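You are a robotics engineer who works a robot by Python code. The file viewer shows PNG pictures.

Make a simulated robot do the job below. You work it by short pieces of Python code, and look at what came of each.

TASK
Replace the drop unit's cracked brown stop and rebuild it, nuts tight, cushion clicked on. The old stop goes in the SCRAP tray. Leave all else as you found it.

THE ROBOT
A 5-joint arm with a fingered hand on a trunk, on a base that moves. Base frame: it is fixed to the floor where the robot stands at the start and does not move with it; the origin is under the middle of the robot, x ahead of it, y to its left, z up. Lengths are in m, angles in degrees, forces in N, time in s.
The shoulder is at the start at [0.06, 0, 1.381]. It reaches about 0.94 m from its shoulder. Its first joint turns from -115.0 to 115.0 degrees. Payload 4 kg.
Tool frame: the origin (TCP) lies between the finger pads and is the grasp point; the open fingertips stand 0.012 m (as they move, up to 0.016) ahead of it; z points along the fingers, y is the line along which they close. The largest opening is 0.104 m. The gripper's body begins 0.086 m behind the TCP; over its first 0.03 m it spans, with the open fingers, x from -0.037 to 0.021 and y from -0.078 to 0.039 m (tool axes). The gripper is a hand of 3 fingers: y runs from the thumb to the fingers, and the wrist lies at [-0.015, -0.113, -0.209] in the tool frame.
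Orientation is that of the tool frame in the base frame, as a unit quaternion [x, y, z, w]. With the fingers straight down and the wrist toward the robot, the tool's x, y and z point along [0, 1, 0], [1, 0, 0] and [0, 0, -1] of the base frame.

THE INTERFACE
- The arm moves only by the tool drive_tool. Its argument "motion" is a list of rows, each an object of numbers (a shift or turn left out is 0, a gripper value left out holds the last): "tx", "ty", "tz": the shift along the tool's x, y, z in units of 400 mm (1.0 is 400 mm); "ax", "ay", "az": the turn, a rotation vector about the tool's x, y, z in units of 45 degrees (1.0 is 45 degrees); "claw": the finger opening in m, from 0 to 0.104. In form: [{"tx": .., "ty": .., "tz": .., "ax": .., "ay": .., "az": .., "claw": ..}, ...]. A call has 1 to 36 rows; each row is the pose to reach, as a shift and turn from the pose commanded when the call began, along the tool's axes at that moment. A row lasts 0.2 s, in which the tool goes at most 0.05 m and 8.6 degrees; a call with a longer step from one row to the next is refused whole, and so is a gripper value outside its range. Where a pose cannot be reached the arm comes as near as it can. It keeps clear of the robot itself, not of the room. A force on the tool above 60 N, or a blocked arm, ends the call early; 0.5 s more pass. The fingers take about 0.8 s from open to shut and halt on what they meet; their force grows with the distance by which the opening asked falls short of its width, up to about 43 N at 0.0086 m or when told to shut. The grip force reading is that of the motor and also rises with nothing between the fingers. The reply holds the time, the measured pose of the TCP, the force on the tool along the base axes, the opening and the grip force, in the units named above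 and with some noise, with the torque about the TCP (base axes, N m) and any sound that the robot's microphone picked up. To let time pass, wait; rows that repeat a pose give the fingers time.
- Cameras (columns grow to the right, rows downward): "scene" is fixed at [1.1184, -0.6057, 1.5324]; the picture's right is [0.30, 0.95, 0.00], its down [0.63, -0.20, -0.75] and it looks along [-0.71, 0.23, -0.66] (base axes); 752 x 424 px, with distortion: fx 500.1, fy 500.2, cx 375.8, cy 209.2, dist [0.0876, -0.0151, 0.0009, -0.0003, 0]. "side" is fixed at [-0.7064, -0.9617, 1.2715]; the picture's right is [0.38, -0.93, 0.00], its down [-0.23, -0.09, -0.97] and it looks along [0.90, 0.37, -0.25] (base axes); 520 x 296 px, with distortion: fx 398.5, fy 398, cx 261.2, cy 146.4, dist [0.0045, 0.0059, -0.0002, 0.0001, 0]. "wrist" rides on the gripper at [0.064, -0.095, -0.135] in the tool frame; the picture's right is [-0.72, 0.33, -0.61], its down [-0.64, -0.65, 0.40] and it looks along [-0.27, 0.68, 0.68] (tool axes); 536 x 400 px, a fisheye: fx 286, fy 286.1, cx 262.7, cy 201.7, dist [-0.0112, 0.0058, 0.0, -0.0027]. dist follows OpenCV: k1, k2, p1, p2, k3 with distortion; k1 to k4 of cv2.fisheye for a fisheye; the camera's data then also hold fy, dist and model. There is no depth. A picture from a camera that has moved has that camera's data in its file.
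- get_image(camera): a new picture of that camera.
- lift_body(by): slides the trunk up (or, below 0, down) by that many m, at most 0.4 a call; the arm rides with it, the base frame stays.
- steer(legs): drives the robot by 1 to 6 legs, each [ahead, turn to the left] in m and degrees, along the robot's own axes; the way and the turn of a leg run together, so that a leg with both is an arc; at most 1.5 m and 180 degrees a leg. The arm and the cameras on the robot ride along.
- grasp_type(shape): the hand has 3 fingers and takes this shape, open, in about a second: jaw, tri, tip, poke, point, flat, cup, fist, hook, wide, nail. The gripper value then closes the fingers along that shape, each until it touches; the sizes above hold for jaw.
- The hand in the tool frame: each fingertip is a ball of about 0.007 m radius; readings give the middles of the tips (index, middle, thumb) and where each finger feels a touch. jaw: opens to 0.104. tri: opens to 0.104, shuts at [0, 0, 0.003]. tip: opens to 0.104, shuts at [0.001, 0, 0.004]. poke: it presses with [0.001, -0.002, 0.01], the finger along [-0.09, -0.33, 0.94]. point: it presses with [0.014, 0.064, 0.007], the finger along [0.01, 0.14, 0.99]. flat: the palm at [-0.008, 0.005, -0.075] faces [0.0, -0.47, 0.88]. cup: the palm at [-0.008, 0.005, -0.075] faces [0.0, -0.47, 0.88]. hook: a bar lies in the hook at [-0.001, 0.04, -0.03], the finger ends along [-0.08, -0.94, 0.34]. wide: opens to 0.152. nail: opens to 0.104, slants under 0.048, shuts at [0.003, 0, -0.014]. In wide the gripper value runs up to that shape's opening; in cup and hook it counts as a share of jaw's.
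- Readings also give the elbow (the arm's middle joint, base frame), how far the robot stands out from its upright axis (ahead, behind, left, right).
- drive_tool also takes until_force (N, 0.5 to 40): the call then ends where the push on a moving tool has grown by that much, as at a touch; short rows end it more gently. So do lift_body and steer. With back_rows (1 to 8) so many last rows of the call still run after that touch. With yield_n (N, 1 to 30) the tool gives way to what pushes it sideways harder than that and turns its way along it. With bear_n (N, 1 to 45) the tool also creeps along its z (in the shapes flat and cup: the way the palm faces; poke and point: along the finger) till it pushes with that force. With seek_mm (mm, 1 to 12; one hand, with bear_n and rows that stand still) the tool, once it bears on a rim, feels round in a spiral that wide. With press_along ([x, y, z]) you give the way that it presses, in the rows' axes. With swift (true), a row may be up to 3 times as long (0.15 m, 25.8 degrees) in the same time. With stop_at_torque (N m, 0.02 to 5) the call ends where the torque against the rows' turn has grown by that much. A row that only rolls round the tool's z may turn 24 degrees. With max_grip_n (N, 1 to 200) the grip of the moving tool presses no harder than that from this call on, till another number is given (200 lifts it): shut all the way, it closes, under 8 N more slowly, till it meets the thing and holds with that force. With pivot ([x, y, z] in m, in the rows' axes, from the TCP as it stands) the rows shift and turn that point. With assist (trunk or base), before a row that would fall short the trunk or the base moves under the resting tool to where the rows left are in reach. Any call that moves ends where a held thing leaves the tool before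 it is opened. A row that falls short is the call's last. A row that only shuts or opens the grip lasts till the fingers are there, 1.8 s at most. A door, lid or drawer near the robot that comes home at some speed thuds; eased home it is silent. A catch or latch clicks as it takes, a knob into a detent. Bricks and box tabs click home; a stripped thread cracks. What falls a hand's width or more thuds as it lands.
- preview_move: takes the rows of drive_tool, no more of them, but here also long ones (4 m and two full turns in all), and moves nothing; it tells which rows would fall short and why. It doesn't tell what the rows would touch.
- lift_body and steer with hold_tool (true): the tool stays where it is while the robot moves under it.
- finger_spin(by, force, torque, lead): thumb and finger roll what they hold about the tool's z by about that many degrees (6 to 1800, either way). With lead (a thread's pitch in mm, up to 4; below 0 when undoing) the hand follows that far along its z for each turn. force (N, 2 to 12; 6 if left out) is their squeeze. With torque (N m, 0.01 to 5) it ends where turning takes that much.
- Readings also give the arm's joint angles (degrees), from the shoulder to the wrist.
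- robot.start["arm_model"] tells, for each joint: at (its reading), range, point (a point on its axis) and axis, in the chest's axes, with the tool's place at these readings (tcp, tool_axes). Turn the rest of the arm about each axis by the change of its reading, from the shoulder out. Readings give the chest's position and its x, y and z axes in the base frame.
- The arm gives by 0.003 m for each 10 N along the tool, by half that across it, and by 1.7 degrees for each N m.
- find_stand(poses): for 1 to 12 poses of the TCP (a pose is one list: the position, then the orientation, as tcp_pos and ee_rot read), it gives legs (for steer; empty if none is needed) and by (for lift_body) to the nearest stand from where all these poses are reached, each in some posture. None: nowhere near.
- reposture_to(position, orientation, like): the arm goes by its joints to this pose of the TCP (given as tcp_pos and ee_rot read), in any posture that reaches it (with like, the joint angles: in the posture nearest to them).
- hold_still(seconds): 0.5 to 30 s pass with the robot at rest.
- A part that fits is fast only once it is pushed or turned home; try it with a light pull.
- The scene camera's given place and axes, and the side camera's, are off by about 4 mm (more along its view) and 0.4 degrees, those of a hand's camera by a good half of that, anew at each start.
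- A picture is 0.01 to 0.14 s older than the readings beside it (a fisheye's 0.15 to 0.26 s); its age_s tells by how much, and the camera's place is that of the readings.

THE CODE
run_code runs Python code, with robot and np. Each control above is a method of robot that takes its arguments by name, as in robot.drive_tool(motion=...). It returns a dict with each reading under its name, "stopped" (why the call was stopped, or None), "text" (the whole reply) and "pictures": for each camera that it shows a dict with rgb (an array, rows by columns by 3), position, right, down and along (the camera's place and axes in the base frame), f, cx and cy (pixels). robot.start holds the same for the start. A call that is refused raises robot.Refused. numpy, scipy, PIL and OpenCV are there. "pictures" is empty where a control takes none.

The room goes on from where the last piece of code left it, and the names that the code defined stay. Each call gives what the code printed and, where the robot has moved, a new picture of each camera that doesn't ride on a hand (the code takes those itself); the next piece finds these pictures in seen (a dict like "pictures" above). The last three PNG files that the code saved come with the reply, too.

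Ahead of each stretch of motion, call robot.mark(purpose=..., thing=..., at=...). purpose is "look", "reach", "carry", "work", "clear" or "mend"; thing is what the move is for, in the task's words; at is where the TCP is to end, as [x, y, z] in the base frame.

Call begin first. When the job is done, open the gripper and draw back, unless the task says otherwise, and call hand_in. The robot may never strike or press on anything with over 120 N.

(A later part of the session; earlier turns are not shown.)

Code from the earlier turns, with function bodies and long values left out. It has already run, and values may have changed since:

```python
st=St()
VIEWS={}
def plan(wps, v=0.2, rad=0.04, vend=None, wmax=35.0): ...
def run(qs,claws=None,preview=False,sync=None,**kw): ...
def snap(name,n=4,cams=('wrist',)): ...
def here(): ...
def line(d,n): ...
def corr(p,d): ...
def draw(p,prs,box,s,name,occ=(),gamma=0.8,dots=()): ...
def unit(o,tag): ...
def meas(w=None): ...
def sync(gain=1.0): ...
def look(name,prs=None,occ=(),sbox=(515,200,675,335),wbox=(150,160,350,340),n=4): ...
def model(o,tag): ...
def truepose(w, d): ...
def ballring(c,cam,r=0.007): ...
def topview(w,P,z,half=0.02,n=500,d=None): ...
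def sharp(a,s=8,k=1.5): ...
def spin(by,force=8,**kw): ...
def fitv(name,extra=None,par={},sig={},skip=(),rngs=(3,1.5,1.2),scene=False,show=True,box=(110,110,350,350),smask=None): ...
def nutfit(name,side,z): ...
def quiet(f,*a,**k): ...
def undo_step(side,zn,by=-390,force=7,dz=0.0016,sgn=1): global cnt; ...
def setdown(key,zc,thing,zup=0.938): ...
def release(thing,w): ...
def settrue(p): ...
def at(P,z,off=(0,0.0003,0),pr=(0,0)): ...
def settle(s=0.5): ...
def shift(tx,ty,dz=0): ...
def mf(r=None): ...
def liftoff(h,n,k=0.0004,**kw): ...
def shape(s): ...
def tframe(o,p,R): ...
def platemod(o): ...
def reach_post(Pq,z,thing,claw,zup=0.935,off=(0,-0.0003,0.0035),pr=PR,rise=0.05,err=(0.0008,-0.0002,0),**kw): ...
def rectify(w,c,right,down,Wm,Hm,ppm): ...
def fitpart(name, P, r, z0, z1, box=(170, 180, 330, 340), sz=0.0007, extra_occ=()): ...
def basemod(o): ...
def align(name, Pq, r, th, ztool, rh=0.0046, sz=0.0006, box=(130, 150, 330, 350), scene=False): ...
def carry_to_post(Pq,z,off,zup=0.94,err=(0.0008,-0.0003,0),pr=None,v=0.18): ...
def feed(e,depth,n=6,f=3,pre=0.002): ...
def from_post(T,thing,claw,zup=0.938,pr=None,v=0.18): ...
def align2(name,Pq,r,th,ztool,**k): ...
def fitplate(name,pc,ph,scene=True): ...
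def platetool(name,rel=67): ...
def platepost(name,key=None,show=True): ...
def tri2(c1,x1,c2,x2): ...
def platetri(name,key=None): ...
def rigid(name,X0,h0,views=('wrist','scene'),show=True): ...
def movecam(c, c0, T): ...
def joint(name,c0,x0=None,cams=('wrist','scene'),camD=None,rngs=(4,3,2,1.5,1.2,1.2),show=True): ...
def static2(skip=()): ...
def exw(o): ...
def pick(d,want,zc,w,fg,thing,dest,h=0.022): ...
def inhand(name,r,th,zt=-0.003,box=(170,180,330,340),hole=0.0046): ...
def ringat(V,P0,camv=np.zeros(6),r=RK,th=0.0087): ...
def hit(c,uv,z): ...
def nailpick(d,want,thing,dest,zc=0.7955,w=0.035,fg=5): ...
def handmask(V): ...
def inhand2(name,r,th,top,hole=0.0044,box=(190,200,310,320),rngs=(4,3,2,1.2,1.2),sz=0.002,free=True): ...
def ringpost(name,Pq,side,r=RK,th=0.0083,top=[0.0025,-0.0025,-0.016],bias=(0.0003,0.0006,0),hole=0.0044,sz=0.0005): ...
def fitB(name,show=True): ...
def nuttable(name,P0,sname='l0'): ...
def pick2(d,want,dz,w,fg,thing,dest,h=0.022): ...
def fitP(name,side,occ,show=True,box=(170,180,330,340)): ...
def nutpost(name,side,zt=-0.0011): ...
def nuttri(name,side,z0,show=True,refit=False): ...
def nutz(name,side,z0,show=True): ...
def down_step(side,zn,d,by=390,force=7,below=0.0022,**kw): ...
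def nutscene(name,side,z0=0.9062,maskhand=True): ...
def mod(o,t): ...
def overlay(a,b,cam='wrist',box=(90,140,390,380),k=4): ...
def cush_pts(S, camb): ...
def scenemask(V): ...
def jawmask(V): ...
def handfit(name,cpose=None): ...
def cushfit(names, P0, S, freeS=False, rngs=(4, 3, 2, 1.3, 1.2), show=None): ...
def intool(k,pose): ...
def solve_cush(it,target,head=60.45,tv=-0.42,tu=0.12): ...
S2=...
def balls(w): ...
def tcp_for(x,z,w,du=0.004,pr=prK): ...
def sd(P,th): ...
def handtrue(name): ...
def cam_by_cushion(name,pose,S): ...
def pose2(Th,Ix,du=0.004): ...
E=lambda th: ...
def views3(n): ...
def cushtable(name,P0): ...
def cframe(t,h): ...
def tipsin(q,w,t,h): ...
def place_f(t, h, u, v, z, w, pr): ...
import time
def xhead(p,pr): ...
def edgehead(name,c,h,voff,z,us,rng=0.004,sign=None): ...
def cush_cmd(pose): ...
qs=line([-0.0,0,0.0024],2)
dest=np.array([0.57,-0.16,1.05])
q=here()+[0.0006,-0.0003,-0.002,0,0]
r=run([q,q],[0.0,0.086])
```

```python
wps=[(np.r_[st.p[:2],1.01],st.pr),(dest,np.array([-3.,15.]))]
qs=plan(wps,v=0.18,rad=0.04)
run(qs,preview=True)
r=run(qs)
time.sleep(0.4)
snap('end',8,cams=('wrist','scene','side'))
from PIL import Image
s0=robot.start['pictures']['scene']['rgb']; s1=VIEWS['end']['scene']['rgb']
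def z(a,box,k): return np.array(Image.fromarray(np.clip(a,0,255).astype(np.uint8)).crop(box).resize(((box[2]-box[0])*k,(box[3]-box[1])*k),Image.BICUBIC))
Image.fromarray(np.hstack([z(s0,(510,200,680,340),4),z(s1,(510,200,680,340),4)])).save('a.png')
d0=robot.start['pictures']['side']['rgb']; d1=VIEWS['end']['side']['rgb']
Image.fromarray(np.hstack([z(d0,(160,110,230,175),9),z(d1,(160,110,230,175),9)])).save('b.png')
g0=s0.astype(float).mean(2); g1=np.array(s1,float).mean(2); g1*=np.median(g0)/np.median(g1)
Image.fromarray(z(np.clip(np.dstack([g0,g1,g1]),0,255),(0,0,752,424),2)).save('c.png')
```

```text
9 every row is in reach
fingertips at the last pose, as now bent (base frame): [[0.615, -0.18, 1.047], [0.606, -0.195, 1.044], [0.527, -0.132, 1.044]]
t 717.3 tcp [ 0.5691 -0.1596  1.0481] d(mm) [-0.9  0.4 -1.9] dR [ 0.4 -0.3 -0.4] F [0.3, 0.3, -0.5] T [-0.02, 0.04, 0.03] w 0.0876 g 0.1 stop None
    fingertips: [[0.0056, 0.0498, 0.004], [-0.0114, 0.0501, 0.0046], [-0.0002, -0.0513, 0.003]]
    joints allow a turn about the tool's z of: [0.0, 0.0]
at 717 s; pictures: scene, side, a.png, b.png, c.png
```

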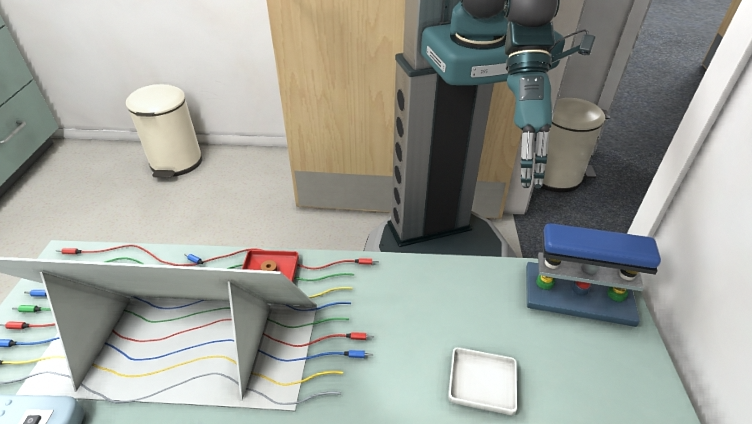

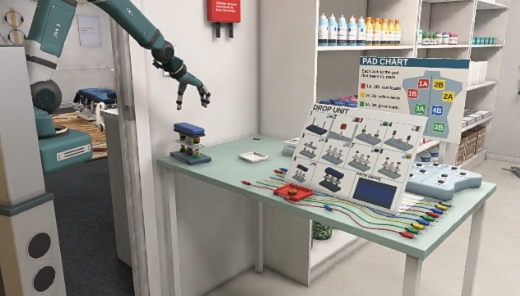

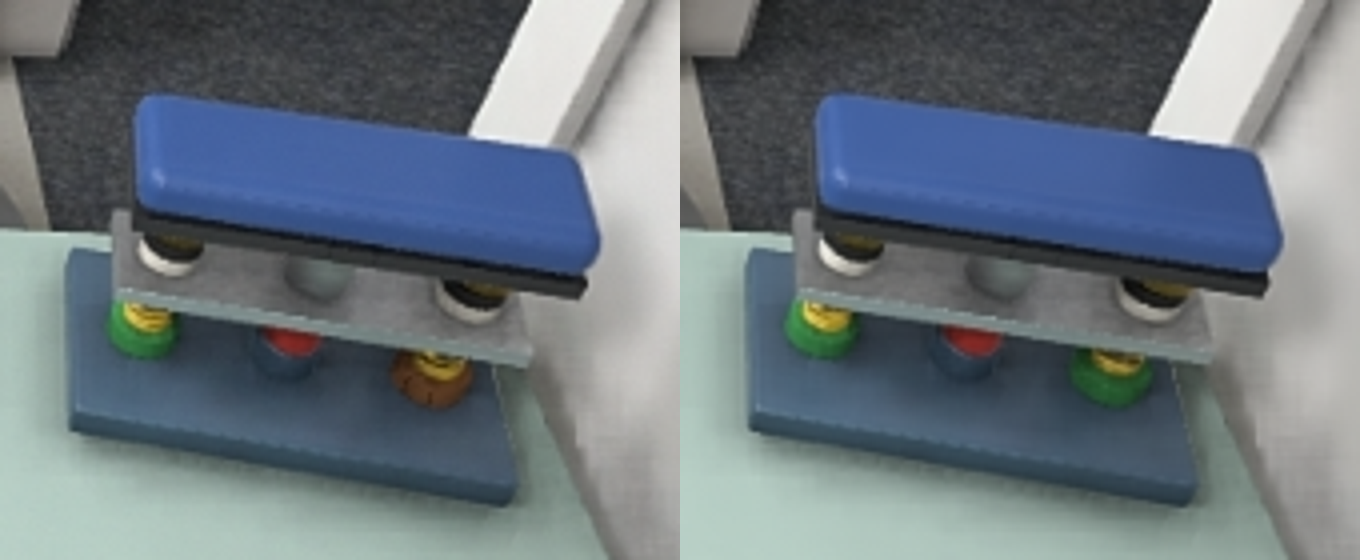

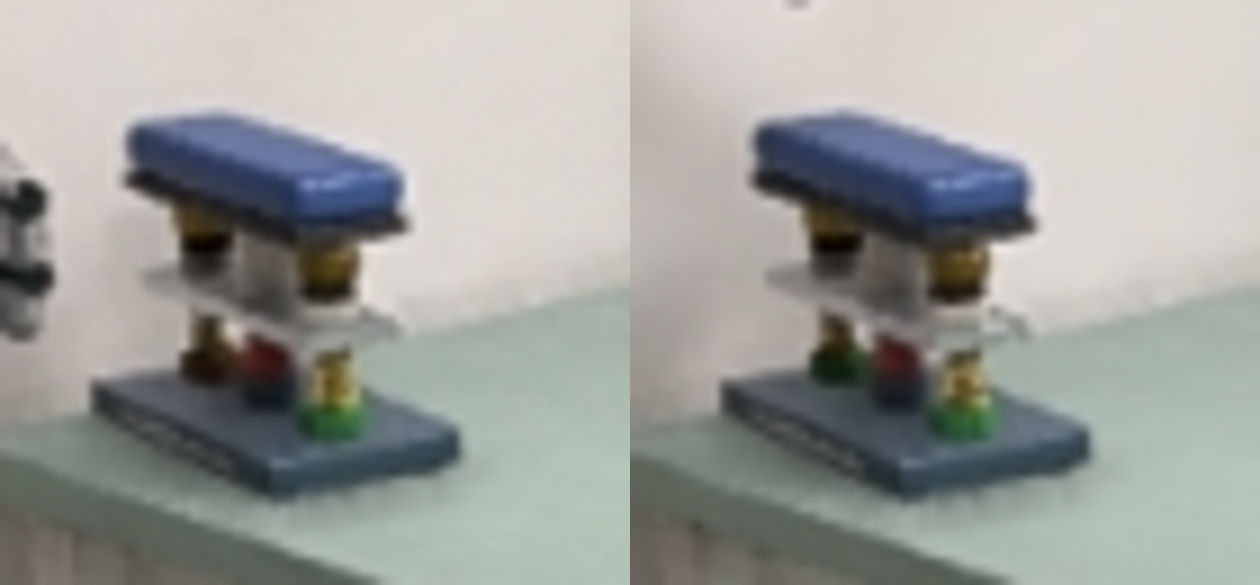

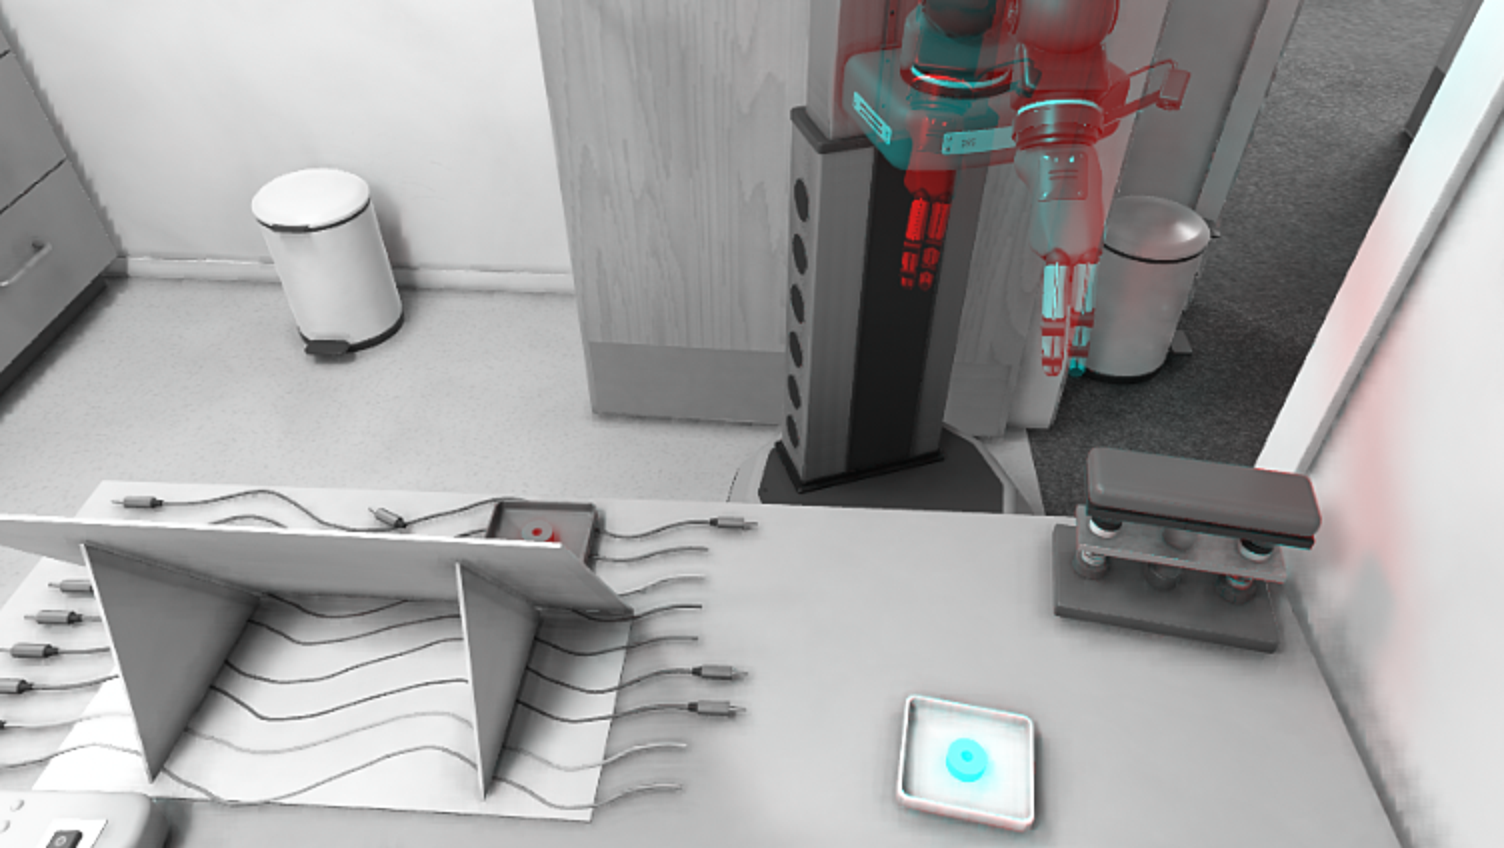

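Request:
hand_in()

```text
Handed in.
```

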